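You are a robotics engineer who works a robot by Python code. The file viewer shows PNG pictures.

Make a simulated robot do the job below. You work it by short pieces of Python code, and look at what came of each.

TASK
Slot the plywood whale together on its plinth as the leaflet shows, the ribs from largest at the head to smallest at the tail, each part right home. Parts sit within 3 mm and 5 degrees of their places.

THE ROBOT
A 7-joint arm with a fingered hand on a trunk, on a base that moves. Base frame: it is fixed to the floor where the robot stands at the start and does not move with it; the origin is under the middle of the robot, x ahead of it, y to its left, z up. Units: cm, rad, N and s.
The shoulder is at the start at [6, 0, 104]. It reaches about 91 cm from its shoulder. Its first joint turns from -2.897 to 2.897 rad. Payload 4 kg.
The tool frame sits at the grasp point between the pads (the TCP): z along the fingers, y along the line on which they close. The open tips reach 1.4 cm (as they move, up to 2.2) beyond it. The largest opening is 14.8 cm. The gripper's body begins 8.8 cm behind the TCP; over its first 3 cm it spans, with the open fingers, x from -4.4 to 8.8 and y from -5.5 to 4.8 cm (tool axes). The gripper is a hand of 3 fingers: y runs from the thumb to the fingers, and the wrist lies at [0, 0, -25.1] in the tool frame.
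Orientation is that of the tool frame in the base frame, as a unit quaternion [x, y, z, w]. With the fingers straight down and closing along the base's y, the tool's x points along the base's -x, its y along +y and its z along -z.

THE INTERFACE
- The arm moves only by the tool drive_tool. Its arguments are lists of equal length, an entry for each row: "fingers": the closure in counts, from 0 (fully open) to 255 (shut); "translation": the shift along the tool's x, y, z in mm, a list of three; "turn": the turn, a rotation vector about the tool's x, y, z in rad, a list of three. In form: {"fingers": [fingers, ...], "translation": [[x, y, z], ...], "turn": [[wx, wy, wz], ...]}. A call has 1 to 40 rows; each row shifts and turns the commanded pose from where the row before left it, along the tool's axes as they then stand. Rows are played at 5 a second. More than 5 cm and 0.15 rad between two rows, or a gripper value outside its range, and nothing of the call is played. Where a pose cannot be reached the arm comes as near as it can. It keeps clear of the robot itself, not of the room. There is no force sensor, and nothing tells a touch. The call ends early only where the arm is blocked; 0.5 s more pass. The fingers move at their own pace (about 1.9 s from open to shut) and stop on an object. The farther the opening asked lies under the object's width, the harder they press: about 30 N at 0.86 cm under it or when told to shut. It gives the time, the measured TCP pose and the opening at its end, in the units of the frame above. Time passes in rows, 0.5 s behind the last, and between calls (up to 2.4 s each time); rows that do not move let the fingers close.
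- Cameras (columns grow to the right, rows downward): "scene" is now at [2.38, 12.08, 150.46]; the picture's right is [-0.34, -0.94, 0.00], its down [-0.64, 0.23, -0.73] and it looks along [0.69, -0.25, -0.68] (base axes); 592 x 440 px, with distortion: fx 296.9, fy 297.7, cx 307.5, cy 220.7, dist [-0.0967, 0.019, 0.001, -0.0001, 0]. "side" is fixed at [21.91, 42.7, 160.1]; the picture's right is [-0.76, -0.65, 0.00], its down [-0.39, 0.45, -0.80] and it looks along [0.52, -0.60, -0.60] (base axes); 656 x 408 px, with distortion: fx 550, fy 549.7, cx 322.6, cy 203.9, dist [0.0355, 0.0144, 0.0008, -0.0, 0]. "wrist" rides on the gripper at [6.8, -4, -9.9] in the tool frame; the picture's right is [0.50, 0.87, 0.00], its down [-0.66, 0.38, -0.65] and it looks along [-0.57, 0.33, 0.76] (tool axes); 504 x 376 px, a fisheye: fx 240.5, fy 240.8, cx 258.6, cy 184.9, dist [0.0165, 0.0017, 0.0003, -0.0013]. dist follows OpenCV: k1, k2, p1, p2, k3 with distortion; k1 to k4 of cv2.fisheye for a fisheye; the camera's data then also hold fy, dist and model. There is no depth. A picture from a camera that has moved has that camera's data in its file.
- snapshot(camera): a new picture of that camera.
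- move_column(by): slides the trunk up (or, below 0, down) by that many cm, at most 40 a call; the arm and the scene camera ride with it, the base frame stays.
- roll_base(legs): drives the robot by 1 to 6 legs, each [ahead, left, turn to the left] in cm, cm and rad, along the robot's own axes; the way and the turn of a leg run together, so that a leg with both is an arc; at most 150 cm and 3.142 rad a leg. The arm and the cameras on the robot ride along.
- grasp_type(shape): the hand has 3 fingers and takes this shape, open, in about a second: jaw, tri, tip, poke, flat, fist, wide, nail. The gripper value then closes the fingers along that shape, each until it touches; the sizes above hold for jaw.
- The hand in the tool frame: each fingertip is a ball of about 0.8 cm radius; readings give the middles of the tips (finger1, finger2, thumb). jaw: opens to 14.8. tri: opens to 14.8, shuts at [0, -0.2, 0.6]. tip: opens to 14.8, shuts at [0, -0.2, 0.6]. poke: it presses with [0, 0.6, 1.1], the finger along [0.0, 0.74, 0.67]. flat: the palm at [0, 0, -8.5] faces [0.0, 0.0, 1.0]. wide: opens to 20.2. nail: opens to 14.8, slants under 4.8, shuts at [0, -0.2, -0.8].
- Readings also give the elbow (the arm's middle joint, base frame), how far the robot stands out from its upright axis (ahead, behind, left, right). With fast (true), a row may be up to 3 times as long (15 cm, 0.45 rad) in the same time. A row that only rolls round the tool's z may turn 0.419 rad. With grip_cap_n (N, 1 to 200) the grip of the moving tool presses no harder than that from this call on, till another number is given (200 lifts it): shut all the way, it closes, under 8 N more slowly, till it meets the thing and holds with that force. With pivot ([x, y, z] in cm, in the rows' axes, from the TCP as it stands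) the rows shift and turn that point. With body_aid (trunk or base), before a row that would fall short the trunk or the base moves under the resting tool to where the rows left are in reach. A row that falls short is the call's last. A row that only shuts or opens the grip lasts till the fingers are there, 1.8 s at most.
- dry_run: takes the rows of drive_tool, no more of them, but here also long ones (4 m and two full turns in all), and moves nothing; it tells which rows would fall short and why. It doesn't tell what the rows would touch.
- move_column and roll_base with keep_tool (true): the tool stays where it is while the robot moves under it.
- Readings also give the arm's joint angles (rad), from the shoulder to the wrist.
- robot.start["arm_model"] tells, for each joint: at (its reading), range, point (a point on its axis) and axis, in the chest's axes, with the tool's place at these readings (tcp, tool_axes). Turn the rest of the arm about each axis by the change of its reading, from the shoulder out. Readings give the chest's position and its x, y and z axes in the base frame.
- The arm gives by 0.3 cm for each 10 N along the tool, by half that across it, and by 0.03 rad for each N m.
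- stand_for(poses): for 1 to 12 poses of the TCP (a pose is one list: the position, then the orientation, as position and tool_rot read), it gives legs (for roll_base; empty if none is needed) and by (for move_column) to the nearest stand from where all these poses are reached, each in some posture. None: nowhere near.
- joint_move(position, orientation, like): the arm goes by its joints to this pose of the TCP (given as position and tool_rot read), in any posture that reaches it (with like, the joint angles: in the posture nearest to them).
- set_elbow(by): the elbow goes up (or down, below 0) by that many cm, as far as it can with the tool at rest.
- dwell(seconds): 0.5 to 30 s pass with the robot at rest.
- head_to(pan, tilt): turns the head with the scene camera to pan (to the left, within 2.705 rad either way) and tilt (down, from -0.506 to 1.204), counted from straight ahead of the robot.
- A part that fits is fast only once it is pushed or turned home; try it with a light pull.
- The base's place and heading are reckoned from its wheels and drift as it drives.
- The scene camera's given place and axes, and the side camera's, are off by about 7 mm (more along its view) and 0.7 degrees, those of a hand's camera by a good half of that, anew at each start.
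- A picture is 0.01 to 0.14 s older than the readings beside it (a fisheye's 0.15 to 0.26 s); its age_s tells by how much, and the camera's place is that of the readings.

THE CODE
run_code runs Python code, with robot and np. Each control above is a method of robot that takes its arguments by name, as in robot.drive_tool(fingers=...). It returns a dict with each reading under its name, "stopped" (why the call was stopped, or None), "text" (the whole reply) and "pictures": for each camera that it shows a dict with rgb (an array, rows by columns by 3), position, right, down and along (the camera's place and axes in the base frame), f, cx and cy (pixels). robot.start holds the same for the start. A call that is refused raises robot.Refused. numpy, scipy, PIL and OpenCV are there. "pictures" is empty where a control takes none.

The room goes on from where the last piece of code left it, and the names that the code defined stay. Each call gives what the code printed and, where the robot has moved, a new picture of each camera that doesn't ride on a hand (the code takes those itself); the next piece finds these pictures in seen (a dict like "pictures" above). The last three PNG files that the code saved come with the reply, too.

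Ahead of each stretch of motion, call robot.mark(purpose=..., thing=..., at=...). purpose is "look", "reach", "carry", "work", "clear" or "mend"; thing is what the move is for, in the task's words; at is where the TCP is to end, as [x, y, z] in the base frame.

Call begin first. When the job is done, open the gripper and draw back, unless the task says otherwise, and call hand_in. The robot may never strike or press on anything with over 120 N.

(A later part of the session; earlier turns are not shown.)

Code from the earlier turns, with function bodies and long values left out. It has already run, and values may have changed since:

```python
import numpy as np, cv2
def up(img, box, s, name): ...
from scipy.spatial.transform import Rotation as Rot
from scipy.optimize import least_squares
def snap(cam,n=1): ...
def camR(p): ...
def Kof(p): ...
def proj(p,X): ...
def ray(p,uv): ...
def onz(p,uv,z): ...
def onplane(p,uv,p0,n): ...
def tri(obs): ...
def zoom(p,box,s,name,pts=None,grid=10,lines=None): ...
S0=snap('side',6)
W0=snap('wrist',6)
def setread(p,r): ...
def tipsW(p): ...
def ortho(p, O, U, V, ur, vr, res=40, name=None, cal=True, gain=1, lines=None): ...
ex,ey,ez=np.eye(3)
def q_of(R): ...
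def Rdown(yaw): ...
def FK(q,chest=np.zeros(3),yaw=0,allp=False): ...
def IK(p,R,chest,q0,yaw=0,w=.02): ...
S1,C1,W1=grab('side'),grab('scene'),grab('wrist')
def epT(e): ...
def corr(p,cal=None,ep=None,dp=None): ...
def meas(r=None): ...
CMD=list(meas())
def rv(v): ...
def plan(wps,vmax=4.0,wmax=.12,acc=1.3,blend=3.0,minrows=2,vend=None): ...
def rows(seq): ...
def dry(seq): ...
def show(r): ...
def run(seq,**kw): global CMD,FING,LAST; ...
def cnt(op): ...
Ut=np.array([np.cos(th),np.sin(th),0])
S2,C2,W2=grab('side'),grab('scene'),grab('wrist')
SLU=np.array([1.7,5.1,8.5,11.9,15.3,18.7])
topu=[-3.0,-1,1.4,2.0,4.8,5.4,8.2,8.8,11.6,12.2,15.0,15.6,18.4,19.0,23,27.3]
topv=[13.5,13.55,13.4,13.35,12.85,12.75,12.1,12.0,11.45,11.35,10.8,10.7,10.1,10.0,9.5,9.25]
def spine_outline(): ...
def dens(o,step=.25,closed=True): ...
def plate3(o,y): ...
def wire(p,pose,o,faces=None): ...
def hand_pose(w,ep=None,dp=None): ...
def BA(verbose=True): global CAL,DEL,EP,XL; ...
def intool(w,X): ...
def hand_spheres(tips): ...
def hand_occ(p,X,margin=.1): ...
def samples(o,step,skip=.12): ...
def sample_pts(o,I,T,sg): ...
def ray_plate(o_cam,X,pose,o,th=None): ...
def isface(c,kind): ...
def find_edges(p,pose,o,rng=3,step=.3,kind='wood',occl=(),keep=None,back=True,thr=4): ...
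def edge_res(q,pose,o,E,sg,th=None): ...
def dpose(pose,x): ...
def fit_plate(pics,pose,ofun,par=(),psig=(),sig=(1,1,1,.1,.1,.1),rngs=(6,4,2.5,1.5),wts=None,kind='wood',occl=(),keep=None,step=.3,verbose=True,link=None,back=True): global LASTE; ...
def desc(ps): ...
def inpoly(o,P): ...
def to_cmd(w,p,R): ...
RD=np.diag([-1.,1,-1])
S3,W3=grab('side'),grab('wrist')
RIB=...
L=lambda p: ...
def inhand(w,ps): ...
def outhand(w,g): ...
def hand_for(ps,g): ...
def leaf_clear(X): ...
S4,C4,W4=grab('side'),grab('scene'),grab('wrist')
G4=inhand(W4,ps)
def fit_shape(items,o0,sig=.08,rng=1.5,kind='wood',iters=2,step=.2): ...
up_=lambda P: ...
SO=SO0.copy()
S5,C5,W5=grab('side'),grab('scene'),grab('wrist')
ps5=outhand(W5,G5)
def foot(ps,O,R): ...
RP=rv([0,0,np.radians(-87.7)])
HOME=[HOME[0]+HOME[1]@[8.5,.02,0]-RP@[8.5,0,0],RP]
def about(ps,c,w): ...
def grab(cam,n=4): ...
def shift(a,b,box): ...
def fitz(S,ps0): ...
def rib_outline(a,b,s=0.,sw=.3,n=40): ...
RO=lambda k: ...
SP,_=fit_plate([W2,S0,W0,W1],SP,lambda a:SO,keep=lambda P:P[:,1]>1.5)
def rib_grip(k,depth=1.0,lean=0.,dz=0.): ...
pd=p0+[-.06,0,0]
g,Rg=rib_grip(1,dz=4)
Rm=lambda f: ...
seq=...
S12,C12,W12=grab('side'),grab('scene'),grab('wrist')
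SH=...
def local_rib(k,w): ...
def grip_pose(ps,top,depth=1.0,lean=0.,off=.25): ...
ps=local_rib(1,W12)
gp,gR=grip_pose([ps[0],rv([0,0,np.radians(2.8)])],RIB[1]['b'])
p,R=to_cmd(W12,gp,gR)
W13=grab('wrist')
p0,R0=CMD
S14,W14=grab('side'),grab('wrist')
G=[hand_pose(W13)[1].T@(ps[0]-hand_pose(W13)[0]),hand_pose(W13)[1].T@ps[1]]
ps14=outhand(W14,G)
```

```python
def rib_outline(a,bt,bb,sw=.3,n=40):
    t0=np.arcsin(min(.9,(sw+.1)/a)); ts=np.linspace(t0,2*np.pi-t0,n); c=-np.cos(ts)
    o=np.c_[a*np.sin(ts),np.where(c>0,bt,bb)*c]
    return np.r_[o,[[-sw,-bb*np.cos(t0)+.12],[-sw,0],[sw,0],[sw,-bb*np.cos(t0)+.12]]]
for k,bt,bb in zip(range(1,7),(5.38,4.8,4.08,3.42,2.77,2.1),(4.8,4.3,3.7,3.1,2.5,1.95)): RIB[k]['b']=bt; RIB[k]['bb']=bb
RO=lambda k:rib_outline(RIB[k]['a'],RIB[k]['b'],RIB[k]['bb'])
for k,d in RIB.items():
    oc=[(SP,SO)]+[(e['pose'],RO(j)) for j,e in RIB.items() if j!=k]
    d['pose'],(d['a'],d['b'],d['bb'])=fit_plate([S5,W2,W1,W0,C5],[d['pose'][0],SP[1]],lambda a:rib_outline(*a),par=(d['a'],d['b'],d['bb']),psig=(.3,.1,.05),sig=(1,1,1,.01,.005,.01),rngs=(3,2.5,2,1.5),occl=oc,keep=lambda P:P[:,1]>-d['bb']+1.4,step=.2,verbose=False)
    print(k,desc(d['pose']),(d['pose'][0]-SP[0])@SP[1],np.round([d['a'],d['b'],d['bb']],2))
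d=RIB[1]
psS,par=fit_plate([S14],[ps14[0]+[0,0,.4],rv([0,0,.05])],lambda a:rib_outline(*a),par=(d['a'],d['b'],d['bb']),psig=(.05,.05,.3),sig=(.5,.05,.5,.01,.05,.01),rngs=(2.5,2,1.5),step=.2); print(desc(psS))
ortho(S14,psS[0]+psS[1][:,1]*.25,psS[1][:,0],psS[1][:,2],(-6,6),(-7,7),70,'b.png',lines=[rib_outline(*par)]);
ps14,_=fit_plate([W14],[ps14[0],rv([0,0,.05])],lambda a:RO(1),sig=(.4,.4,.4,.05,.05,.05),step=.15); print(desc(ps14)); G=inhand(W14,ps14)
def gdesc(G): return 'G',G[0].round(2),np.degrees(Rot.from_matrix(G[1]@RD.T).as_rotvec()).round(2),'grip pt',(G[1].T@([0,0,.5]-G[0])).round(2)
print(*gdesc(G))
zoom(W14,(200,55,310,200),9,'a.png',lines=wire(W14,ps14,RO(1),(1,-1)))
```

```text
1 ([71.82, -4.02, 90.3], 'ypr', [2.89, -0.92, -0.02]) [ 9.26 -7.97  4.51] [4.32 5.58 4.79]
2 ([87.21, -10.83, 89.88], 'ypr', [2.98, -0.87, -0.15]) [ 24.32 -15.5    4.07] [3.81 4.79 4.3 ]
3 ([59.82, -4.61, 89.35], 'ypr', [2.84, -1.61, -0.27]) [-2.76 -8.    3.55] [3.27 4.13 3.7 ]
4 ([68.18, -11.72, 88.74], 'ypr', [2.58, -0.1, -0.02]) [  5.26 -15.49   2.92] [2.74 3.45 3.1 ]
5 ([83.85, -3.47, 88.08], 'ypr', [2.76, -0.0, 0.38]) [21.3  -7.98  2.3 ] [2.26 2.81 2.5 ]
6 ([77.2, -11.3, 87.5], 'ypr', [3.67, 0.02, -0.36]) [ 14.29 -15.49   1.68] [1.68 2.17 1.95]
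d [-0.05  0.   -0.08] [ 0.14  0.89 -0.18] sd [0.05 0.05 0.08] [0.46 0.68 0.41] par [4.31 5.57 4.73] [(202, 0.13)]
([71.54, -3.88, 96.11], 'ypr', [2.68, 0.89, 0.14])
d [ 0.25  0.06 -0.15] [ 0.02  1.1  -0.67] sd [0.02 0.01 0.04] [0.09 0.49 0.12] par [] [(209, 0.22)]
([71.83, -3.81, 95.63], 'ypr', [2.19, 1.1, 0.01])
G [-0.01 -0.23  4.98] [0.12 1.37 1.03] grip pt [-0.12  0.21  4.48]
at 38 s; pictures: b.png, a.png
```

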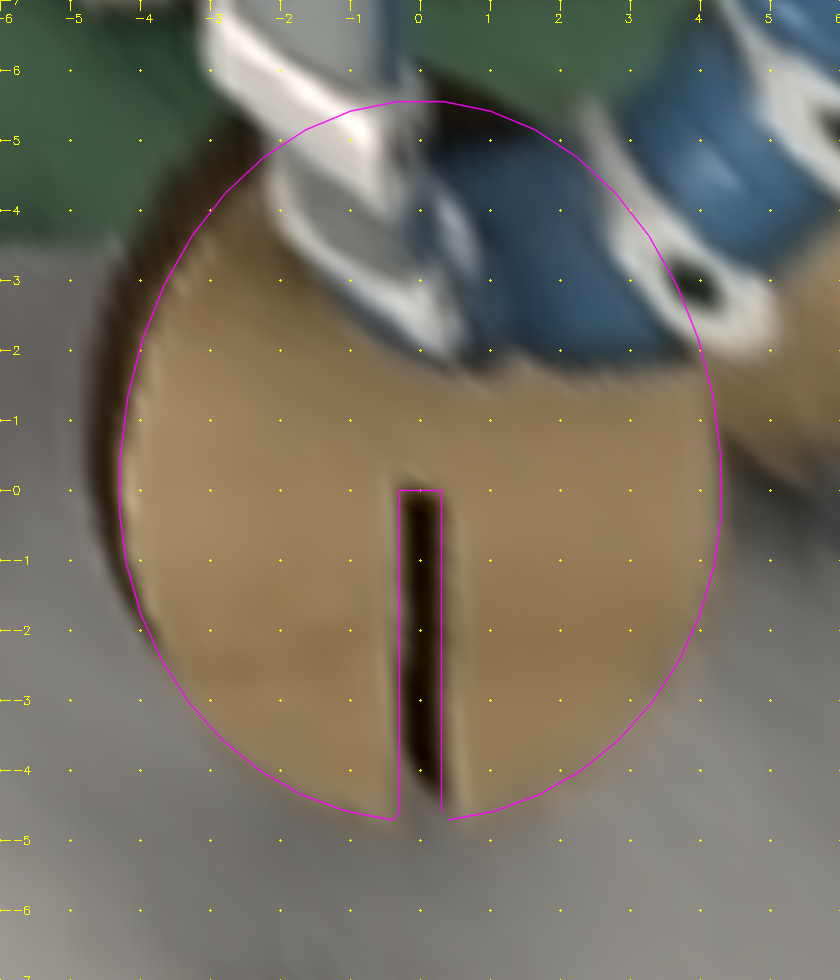

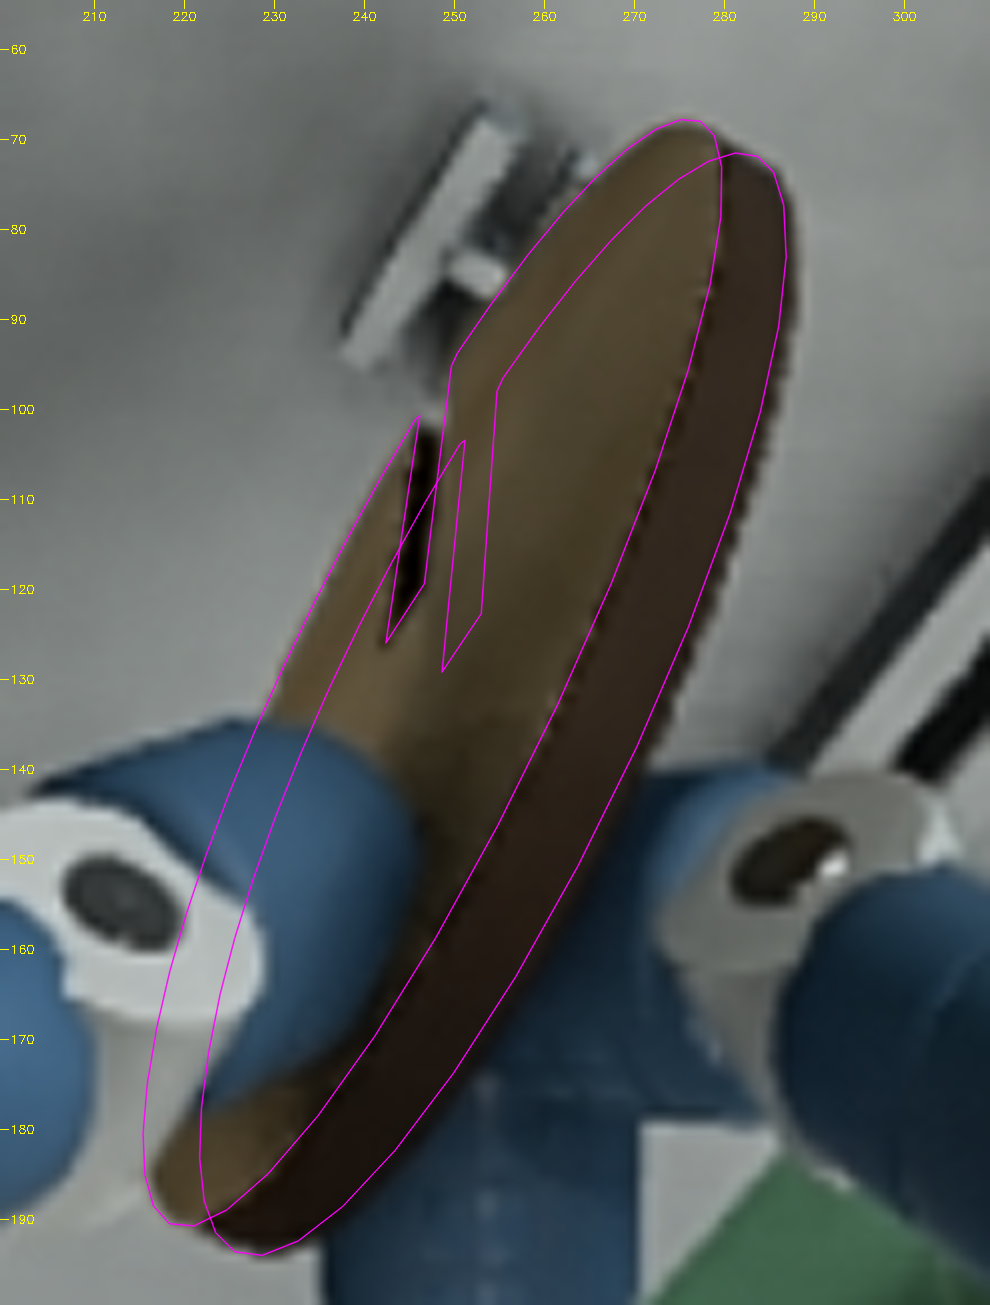

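```python
def rib_outline(a,bt,bb,c=0.,pt=2.,pb=2.,sw=.3,n=40):
    t0=np.arcsin(min(.9,(sw+.1)/a)); ts=np.linspace(t0,2*np.pi-t0,n); cs=-np.cos(ts); sn=np.sin(ts); e=2/np.where(cs>0,pt,pb)
    o=np.c_[a*np.sign(sn)*np.abs(sn)**e,c+np.where(cs>0,bt-c,bb+c)*np.sign(cs)*np.abs(cs)**e]
    return np.r_[o,[[-sw,o[-1,1]+.12],[-sw,0],[sw,0],[sw,o[0,1]+.12]]]
def fit_multi(items,ofun,par,psig,kind='wood',rngs=(2.5,1.5,1.5),step=.15):
    par=np.array(par,float); p0=par.copy(); n=len(items); x=np.r_[np.zeros(6*n),par]; Q=[corr(it[0]) for it in items]
    S=np.concatenate([it[3] for it in items])
    for rg in rngs:
        Es=[find_edges(it[0],dpose(it[1],x[6*i:6*i+6]),ofun(x[6*n:]),rg,step,kind,keep=it[2]) for i,it in enumerate(items)]
        def f(x):
            o=ofun(x[6*n:]); return np.concatenate([edge_res(Q[i],dpose(it[1],x[6*i:6*i+6]),o,*Es[i])/.5 for i,it in enumerate(items) if len(Es[i][0])]+[x[:6*n]/S,(x[6*n:]-p0)/psig])
        s=least_squares(f,x,loss='cauchy'); x=s.x
    print('par',x[6*n:],'cost',s.cost); return [dpose(it[1],x[6*i:6*i+6]) for i,it in enumerate(items)],x[6*n:]
kp=lambda P:P[:,1]>-3.3; s1=[.1,.1,.1,.005,.005,.005]; s2=[.3,.3,.3,.02,.03,.02]
P1=RIB[1]['pose']; P1=[P1[0],rv([0,0,np.radians(2.75)])]
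pp,par=fit_multi([(S5,P1,kp,[.03,.03,.03,.003,.003,.003]),(W2,P1,kp,s1),(W12,[P1[0]+[-.13,.27,.24],P1[1]],kp,s2),(W4,P1,kp,s2),(W3,P1,kp,s2),(S14,psS,None,s1),(W14,ps14,None,s2)],lambda a:rib_outline(*a),[4.32,5.55,4.75,0,2,2],[.2,.2,.2,.5,.3,.3])
for a in pp: print(desc(a))
zoom(W14,(200,55,310,200),9,'a.png',lines=wire(W14,pp[-1],rib_outline(*par),(1,-1)))
ortho(S5,pp[0][0]+pp[0][1][:,1]*.25,pp[0][1][:,0],pp[0][1][:,2],(-6,6),(-6,7),70,'b.png',lines=[rib_outline(*par)]);
```

```text
par [3.96 6.61 6.13 0.06 1.95 2.03] cost 273.070808209591
([71.81, -4.02, 90.48], 'ypr', [8.92, -6.1, -7.69])
([71.37, -3.71, 91.58], 'ypr', [3.22, -4.64, -2.87])
([71.22, -3.98, 91.42], 'ypr', [1.92, -7.99, 2.21])
([71.29, -3.51, 91.99], 'ypr', [3.36, -4.2, -3.07])
([71.39, -3.65, 90.86], 'ypr', [3.79, -6.15, -4.46])
([71.53, -3.9, 96.15], 'ypr', [8.77, -7.05, -8.86])
([71.37, -3.99, 96.14], 'ypr', [1.51, -7.33, 2.71])
at 38 s; pictures: a.png, b.png
```

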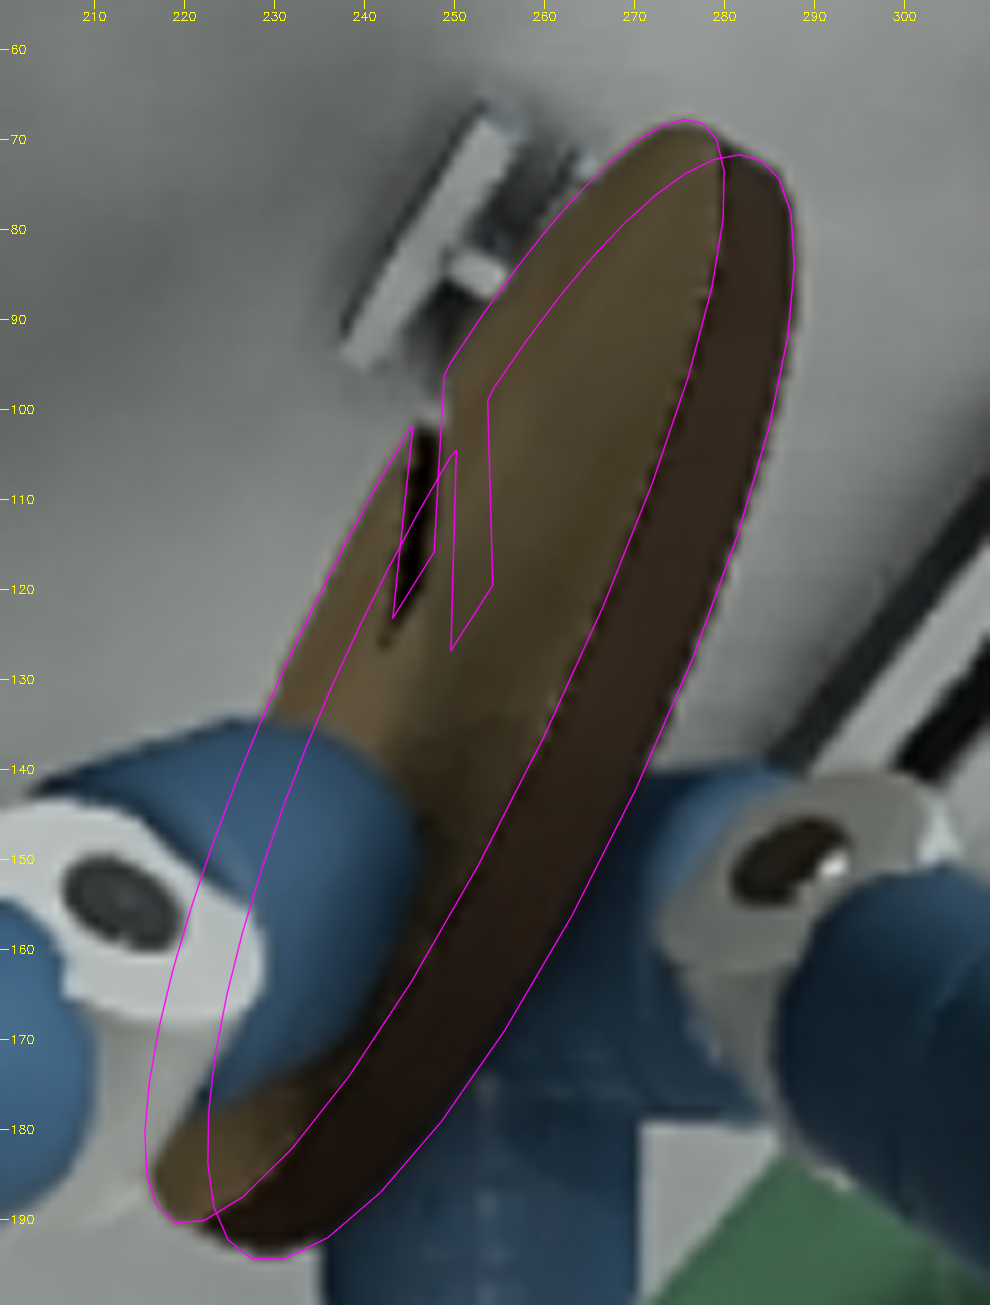

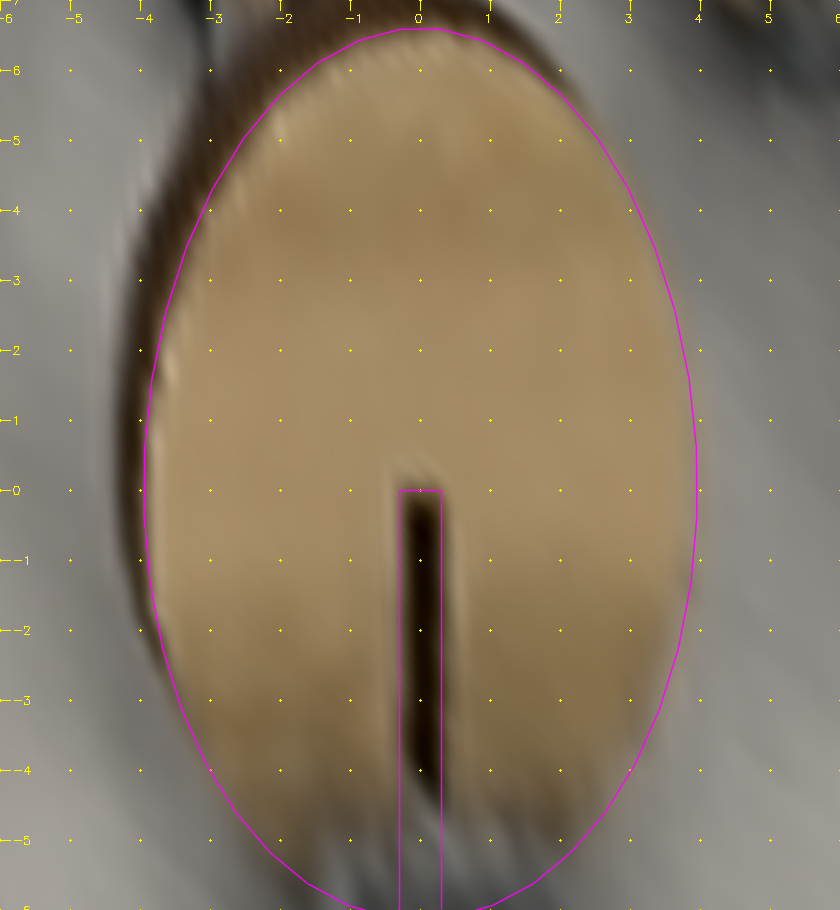

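```python
def rob(r,c=1.): return np.sign(r)*c*np.sqrt(np.log1p((r/c)**2))
DW=.6
def fit_multi(items,ofun,par,psig,kind='wood',rngs=(2.5,1.5,1.5),step=.15):
    par=np.array(par,float); p0=par.copy(); n=len(items); x=np.r_[np.zeros(6*n),par]; Q=[corr(it[0]) for it in items]
    S=np.concatenate([it[3] for it in items])
    for rg in rngs:
        Es=[find_edges(it[0],dpose(it[1],x[6*i:6*i+6]),ofun(x[6*n:]),rg,step,kind,keep=it[2]) for i,it in enumerate(items)]
        def f(x):
            o=ofun(x[6*n:]); return np.concatenate([DW*rob(edge_res(Q[i],dpose(it[1],x[6*i:6*i+6]),o,*Es[i])/.5) for i,it in enumerate(items) if len(Es[i][0])]+[x[:6*n]/S,(x[6*n:]-p0)/psig])
        s=least_squares(f,x); x=s.x
    print('par',x[6*n:],'cost',s.cost); return [dpose(it[1],x[6*i:6*i+6]) for i,it in enumerate(items)],x[6*n:]
def fit_plate(pics,pose,ofun,par=(),psig=(),sig=(1,1,1,.1,.1,.1),rngs=(6,4,2.5,1.5),wts=None,kind='wood',occl=(),keep=None,step=.3,verbose=True,link=None,back=True):
    x=np.r_[np.zeros(6),par]; x0=x.copy(); S=np.r_[sig,psig]; link=link or (lambda p,ps:ps)
    for rg in rngs:
        ps=dpose(pose,x); Es=[find_edges(p,link(p,ps),ofun(x[6:]),rg if p['name']=='wrist' else min(rg,2.5),step,kind,occl,keep,back) for p in pics]; Q=[corr(p) for p in pics]
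        def f(x):
            ps=dpose(pose,x); o=ofun(x[6:])
            return np.concatenate([DW*(wts[i] if wts else 1)*rob(edge_res(q,link(p,ps),o,E,sg)/.5,max(1,rg/2)) for i,(p,q,(E,sg)) in enumerate(zip(pics,Q,Es)) if len(E)]+[(x-x0)/S])
        s=least_squares(f,x,x_scale=np.r_[1,1,1,.1,.1,.1,np.ones(len(par))]); x=s.x
    ps=dpose(pose,x); o=ofun(x[6:])
    if verbose:
        cov=np.linalg.inv(s.jac.T@s.jac); sd=np.sqrt(np.diag(cov))
        print('d',x[:3],np.degrees(x[3:6]),'sd',sd[:3],np.degrees(sd[3:6]),'par',x[6:],[(len(E),round(float(np.median(np.abs(edge_res(q,link(p,ps),o,E,sg)))),2)) for p,q,(E,sg) in zip(pics,Q,Es) if len(E)])
    global LASTE; LASTE=Es
    return ps,x[6:]
s1=[.15,.15,.15,.004,.004,.004]; s2=[.2,.2,.2,.004,.004,.004]; s3=[.3,.3,.3,.03,.03,.03]
pp,par=fit_multi([(S5,P1,kp,[.03,.03,.1,.003,.003,.003]),(W2,P1,kp,s1),(W12,[P1[0]+[-.1,.25,.1],P1[1]],kp,s2),(W4,P1,kp,s2),(W3,P1,kp,s2),(S14,psS,None,[.3,.1,.3,.01,.03,.01]),(W14,ps14,None,s3)],lambda a:rib_outline(*a),[4.32,5.55,4.75,0,2,2],[.2,.2,.2,.5,.3,.3])
for a in pp: print(desc(a))
zoom(W14,(200,55,310,200),9,'a.png',lines=wire(W14,pp[-1],rib_outline(*par),(1,-1)))
ortho(S5,pp[0][0]+pp[0][1][:,1]*.25,pp[0][1][:,0],pp[0][1][:,2],(-6,6),(-6,7),70,'b.png',lines=[rib_outline(*par)]);
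```

```text
par [4.31 5.64 4.73 0.23 1.9  2.02] cost 132.95617760549564
([71.81, -4.03, 90.32], 'ypr', [2.88, -0.03, 0.07])
([71.79, -3.97, 90.34], 'ypr', [2.67, 0.02, -0.09])
([71.67, -3.77, 90.49], 'ypr', [2.47, -0.09, -0.18])
([71.7, -3.79, 90.71], 'ypr', [2.65, 0.08, -0.05])
([71.77, -3.9, 90.25], 'ypr', [2.69, 0.01, -0.18])
([71.53, -3.88, 96.1], 'ypr', [2.77, 0.88, 0.15])
([71.77, -3.84, 95.71], 'ypr', [2.21, 1.17, 0.02])
at 38 s; pictures: a.png, b.png
```

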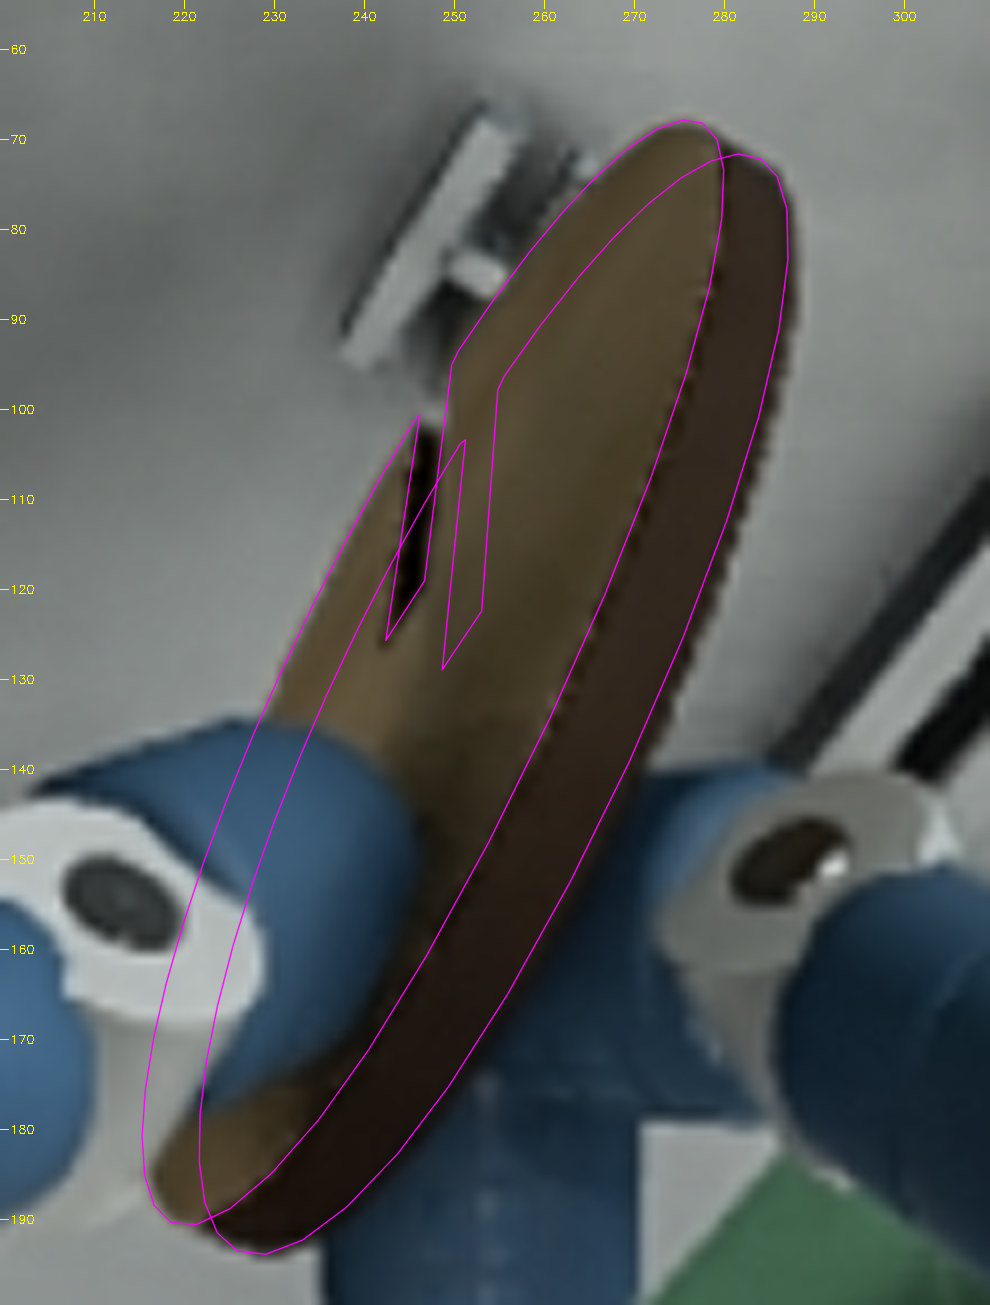

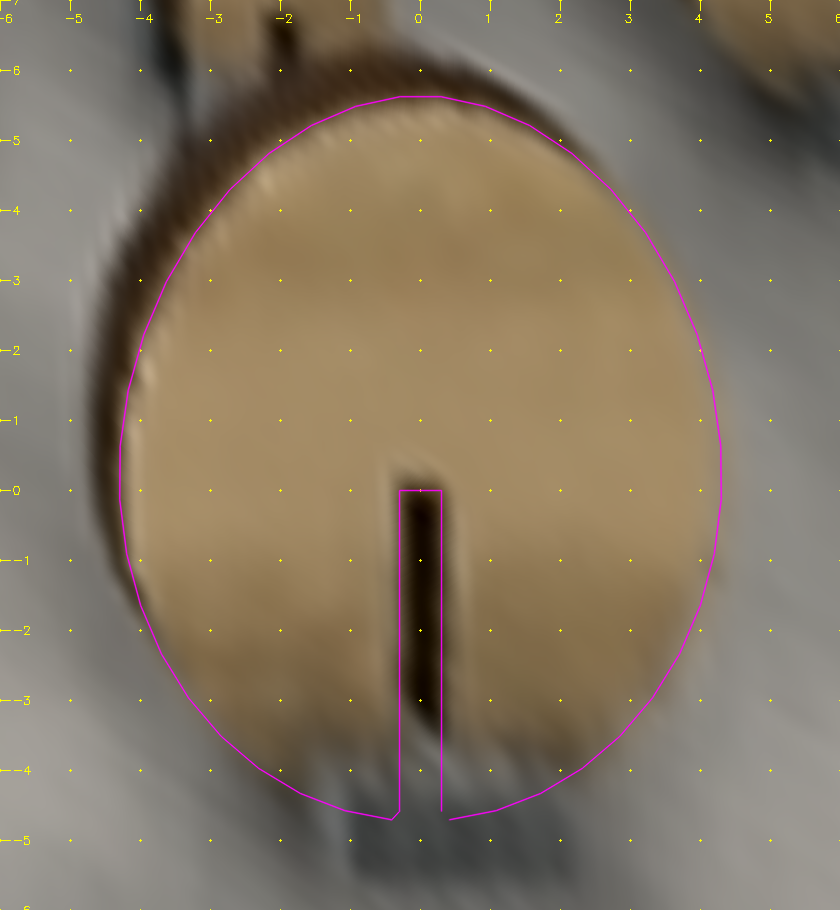

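```python
RIB[1].update(a=4.31,b=5.6,bb=4.73)
ps14,_=fit_plate([W14],pp[-1],lambda a:RO(1),sig=(.4,.4,.4,.05,.05,.05),step=.15,rngs=(2.5,1.5)); print(desc(ps14)); G=inhand(W14,ps14); print(*gdesc(G))
zoom(W14,(200,55,310,200),9,'a.png',pts=LASTE[0][0][:,3:5])
E,sg=LASTE[0]; r=edge_res(corr(W14),ps14,RO(1),E,sg)
for s in (-1,1): print(s,[(int(i),round(float(np.mean(r[(E[:,0]==i)&(E[:,2]==s)])),1)) for i in np.unique(E[E[:,2]==s,0])])
```

```text
d [ 0.04  0.02 -0.07] [-0.03  0.02 -0.07] sd [0.02 0.01 0.06] [0.13 0.69 0.19] par [] [(207, 0.22)]
([71.81, -3.82, 95.64], 'ypr', [2.14, 1.19, -0.0])
G [ 0.01 -0.24  4.97] [0.14 1.46 1.08] grip pt [-0.11  0.22  4.47]
-1 [(0, 0.1), (1, -0.0), (2, 0.1), (3, 0.1), (4, 0.3), (16, 0.2), (17, -0.1), (18, 0.7), (21, 0.0), (22, -0.1), (23, 0.2), (24, 0.2), (25, 0.2), (26, 0.1), (27, -0.1), (28, 0.2), (29, 0.1), (31, 0.5), (32, 0.1), (33, -0.1), (34, -0.0), (35, -0.3), (36, -1.2), (37, -0.3), (38, -0.8), (39, -0.3), (40, -0.0), (41, 0.5), (42, 0.1), (43, 1.0)]
1 [(15, 0.2), (16, -0.6), (22, -1.7), (23, -1.6), (24, -1.6), (25, -1.6), (26, -1.7), (27, -1.3), (28, -1.0), (29, -0.6), (30, 0.1)]
at 38 s; pictures: a.png
```

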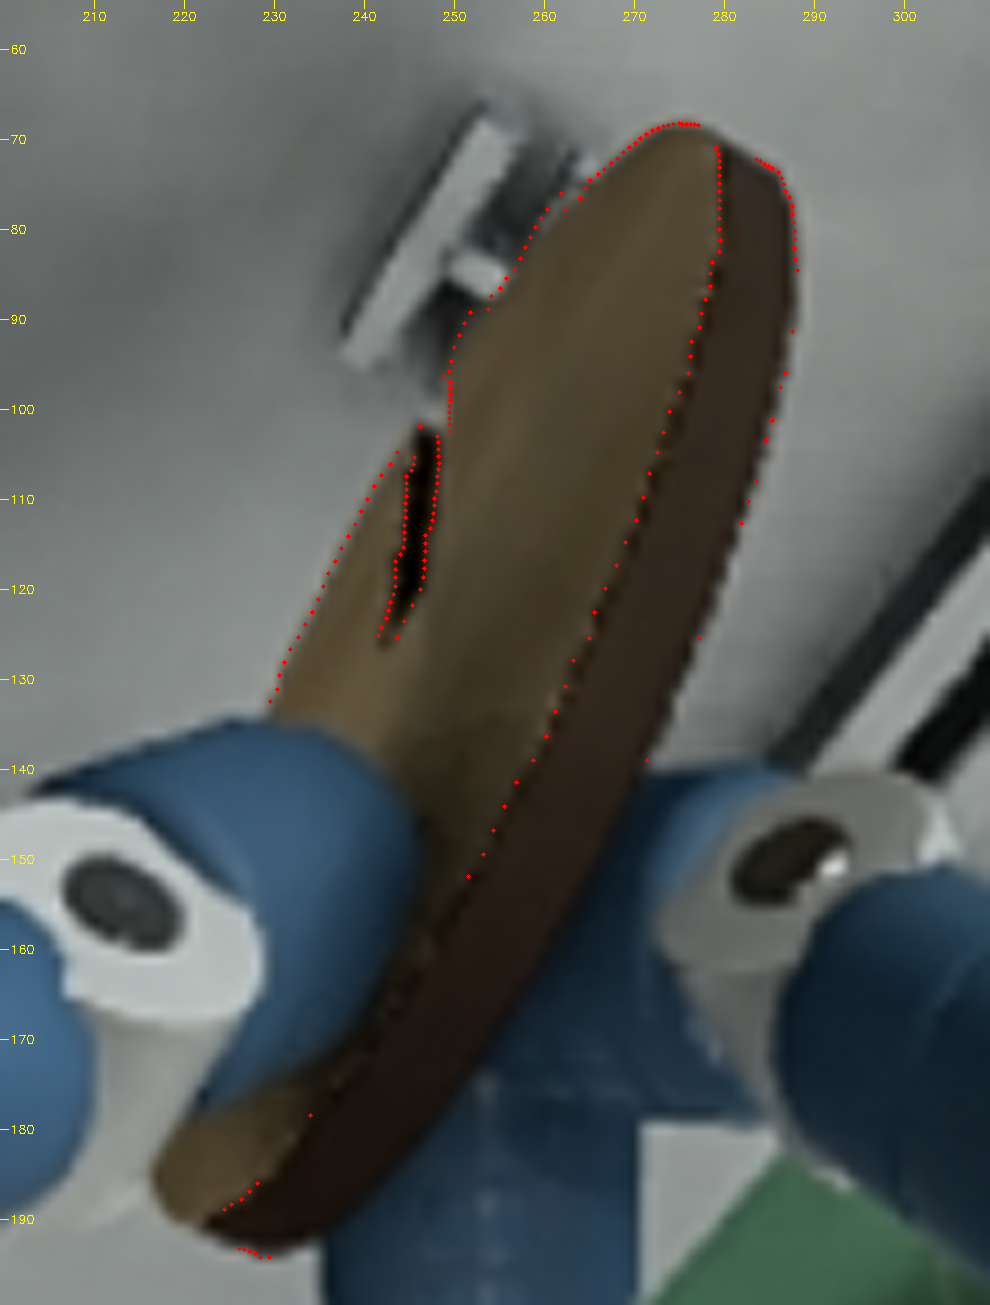

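```python
def spine_outline(sw=.3,dv=0.):
    T=lambda u:np.interp(u,topu,topv)+dv
    o=[(-6.7,7.3),(-6.7,10.5),(-6.1,11.9),(-4.9,13.0),(-2.7-sw,13.5+dv),(-2.7-sw,12.0),(-2.7+sw,12.0),(-2.7+sw,13.53+dv),(-1,13.55+dv)]
    for u in SLU: o+=[(u-sw,T(u-sw)),(u-sw,8),(u+sw,8),(u+sw,T(u+sw))]
    o+=[(23,9.5),(27.3,9.25),(27.3,8.3),(24.8,8.3),(24.8,7.7),(27.3,7.7),(27.3,6.6),(23,6.5),(18.5,6.0),(14.35,5.3),(14.35,0),(12.75,0),(12.75,5.05),(4.75,3.6),(4.75,0),(2.15,0),(2.15,3.2),(-1.5,3.15),(-4,3.6),(-5.7,4.7),(-6.7,6),(-6.7,6.7),(-3.8,6.7),(-3.8,7.3)]
    return np.array(o)
for TH in (.5,.54,.58,.62):
    print(TH)
    fit_multi([(W14,ps14,None,s3),(W12,pp[2],kp,s2),(W3,pp[4],kp,s2)],lambda a:rib_outline(a[0],a[1],4.73,sw=a[2]),[4.31,5.6,.3],[.05,.1,.1],rngs=(2.5,2))
    fit_multi([(W4,outhand(W4,G4),None,s3),(W2,SP,up_,s2),(W5,ps5,None,s3)],lambda a:spine_outline(*a),[.3,0],[.1,.1],rngs=(2.5,2),step=.3)
```

```text
0.5
par [4.25 5.51 0.3 ] cost 79.03205688249572
par [0.31 0.06] cost 123.51952779474689
0.54
par [4.24 5.5  0.3 ] cost 47.89884736154825
par [0.31 0.02] cost 89.82834509225238
0.58
par [4.28 5.48 0.3 ] cost 25.556536788750673
par [0.32 0.02] cost 64.70516749230565
0.62
par [4.33 5.49 0.31] cost 27.172818410574983
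par [ 0.32 -0.01] cost 84.69639153934152
at 38 s; pictures: none, as the robot has not moved
```

```python
TH=.6; SO=spine_outline(.32,0.)
_ro=rib_outline
RO=lambda k:rib_outline(RIB[k]['a'],RIB[k]['b'],RIB[k]['bb'],sw=.31)
SP,_=fit_plate([W2,S0,W0,W1],SP,lambda a:SO,keep=lambda P:P[:,1]>1.5,rngs=(2.5,1.5)); print(desc(SP))
for k,d in RIB.items():
    oc=[(SP,SO)]+[(e['pose'],RO(j)) for j,e in RIB.items() if j!=k]
    d['pose'],(d['a'],d['b'],d['bb'])=fit_plate([S5,W2,W1,W0,C5],[d['pose'][0],SP[1]],lambda a:rib_outline(*a,sw=.31),par=(d['a'],d['b'],d['bb']),psig=(.3,.1,.05),sig=(1,1,1,.01,.005,.01),rngs=(2.5,2,1.5),occl=oc,keep=lambda P:P[:,1]>-d['bb']+1.4,step=.2,verbose=False)
    print(k,desc(d['pose']),(d['pose'][0]-SP[0])@SP[1],np.round([d['a'],d['b'],d['bb']],2))
RIB[1].update(a=4.29,b=5.5,bb=4.73)
ps14,_=fit_plate([W14],ps14,lambda a:RO(1),sig=(.4,.4,.4,.05,.05,.05),step=.15,rngs=(2.5,1.5)); G=inhand(W14,ps14); print(*gdesc(G))
SH,_=fit_plate([S12,C12],[HOME[0]+[0,0,.28],RP],lambda a:SO,sig=(.05,.03,.3,.05,.005,.003),keep=lambda P:P[:,1]>2.2,rngs=(2.5,2,1.5)); print(desc(SH))
RZ=rv([0,0,np.pi/2])
def rib_home(k,sp,up=0.): return [sp[0]+sp[1]@[SLU[k-1],0,8+up],sp[1]@RZ]
TOPV=lambda u:np.interp(u,topu,topv)
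def hover_up(k,gap): return TOPV(SLU[k-1])-8+RIB[k]['bb']+gap
hp,hR=hand_for(rib_home(1,SH,hover_up(1,1.0)),G); print(hp,Rot.from_matrix(hR@RD.T).as_euler('ZYX',degrees=True))
p0,R0=CMD
seq=plan([(np.r_[p0[:2],107],R0,255,4),(np.array([hp[0],hp[1]+14,hp[2]+2.0]),hR,255,8),(hp+[0,1,1.2],hR,255,1),(hp,hR,255)],vmax=4,acc=1.0)
dry(seq); print(np.array([s[0] for s in seq]).round(1).tolist())
```

```text
d [-0.02  0.02  0.05] [ 0.    0.03 -0.02] sd [0.01 0.02 0.01] [0.08 0.06 0.03] par [] [(475, 0.21), (611, 0.23), (231, 0.26), (179, 0.41)]
([62.18, 3.52, 85.82], 'ypr', [2.66, 0.07, -0.21])
1 ([71.81, -4.02, 90.32], 'ypr', [2.85, -0.05, -0.32]) [ 9.27 -8.    4.49] [4.28 5.54 4.72]
2 ([87.18, -10.83, 89.93], 'ypr', [2.95, 0.03, -0.12]) [ 24.3  -15.51   4.09] [3.78 4.75 4.29]
3 ([59.8, -4.6, 89.38], 'ypr', [2.98, 0.03, -0.14]) [-2.76 -8.01  3.53] [3.25 4.09 3.69]
4 ([68.17, -11.72, 88.76], 'ypr', [2.71, 0.05, -0.17]) [  5.27 -15.51   2.89] [2.72 3.43 3.1 ]
5 ([83.84, -3.48, 88.1], 'ypr', [2.9, 0.07, 0.18]) [21.31 -8.01  2.28] [2.21 2.78 2.5 ]
6 ([77.17, -11.31, 87.52], 'ypr', [2.93, 0.07, -0.26]) [ 14.29 -15.52   1.66] [1.68 2.15 1.95]
d [-0.01  0.05  0.07] [-0.17  0.38  0.13] sd [0.02 0.01 0.05] [0.13 0.68 0.18] par [] [(216, 0.15)]
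G [ 0.02 -0.19  4.9 ] [0.3  1.84 0.95] grip pt [-0.13  0.17  4.4 ]
d [ 0.    0.01 -0.07] [ 0.28 -0.26  0.08] sd [0.03 0.02 0.03] [0.14 0.12 0.07] par [] [(536, 0.16), (538, 0.23)]
([69.45, -41.01, 86.37], 'ypr', [-87.62, -0.26, 0.28])
[ 69.25 -42.45 110.38] [ 3.34 -2.11  0.03]
16 rows: every row is in reach
fingertips at the last pose, as now bent (base frame): [[68.6, -42.1, 110.0], [69.6, -42.1, 110.0], [69.2, -43.6, 109.9]]
[[71.9, -3.5, 101.3], [71.9, -3.5, 103.0], [71.8, -4.1, 105.6], [71.5, -6.8, 107.7], [71.1, -10.5, 108.5], [70.7, -14.3, 109.3], [70.3, -18.1, 110.1], [70.0, -21.8, 110.9], [69.6, -25.6, 111.6], [69.4, -29.5, 112.0], [69.3, -33.3, 112.1], [69.2, -36.5, 111.9], [69.2, -39.1, 111.7], [69.2, -41.0, 111.5], [69.2, -42.1, 110.9], [69.2, -42.4, 110.4]]
at 38 s; pictures: scene, side
```

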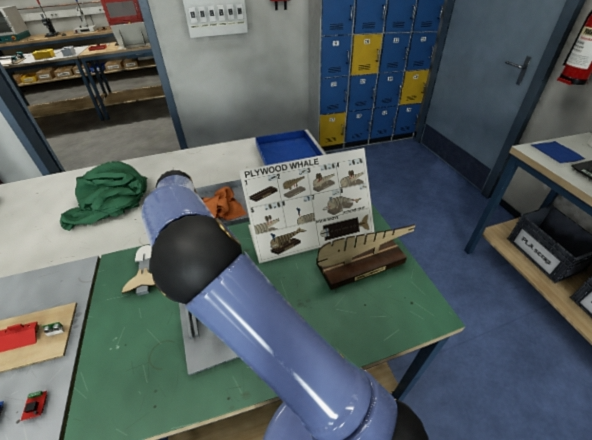

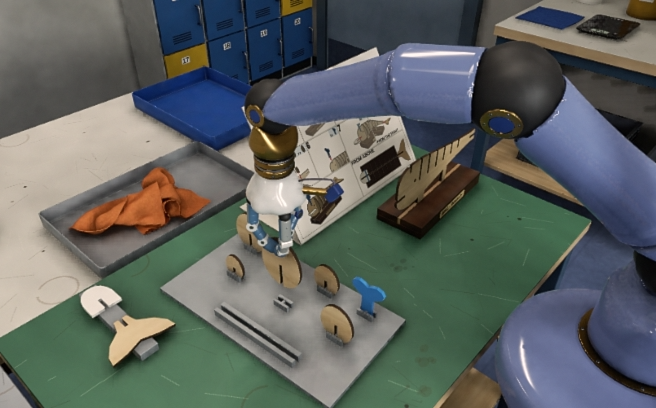

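```python
run(seq)
S15,W15=grab('side'),grab('wrist')
rb,_=fit_plate([W15],outhand(W15,G),lambda a:RO(1),sig=(.2,.2,.1,.03,.03,.03),step=.15,rngs=(4,2.5,1.5)); G=inhand(W15,rb); print(*gdesc(G))
sp,_=fit_plate([W15],SH,lambda a:SO,sig=(.3,.3,.3,.01,.005,.005),occl=[(rb,RO(1))],keep=lambda P:P[:,1]>2.2); print(desc(sp))
def relto(sp,rb,k,bb=None,u=None):
    R=sp[1].T@rb[1]@RZ.T; c=(rb[0]-sp[0])@sp[1]-[SLU[k-1] if u is None else u,0,8]; m=c+sp[1].T@rb[1]@[0,0,-(bb or RIB[k]['bb'])]
    print('part in spine frame: centre',c,'mouth',m,'rot(u,n,z) deg',np.degrees(Rot.from_matrix(R).as_rotvec()))
relto(sp,rb,1)
zoom(W15,(100,0,400,230),5,'a.png',lines=wire(W15,rb,RO(1))+wire(W15,sp,SO))
zoom(S15,(385,85,485,205),10,'b.png',lines=wire(S15,rb,RO(1))+wire(S15,sp,SO))
```

```text
t 42.0 pos [ 69.11 -42.58 110.43] err [-0.14 -0.13  0.05] rot err [ 0.03 -0.07  0.1 ] open 0.79 stopped None
 tips [[0.49, 0.44, 0.39], [-0.52, 0.39, 0.32], [0.05, -1.08, 0.57]] q [-0.108, 0.565, -0.731, 1.422, 0.407, 1.272, -2.278] chest [15.19, -24.64, 113.77]
d [0.01 0.   0.03] [ 0.01 -0.86  0.46] sd [0.02 0.01 0.05] [0.12 0.72 0.19] par [] [(204, 0.16)]
G [ 0.01 -0.19  4.88] [0.29 0.98 0.49] grip pt [-0.07  0.16  4.38]
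d [-0.17 -0.07 -0.  ] [-0.34  0.09 -0.2 ] sd [0.03 0.02 0.05] [0.13 0.15 0.06] par [] [(468, 0.17)]
([69.37, -40.84, 86.37], 'ypr', [-87.81, -0.16, -0.06])
part in spine frame: centre [ 0.12 -0.21 11.16] mouth [ 0.11 -0.12  6.43] rot(u,n,z) deg [1.12 0.05 0.69]
at 42 s; pictures: scene, side, a.png, b.png
```

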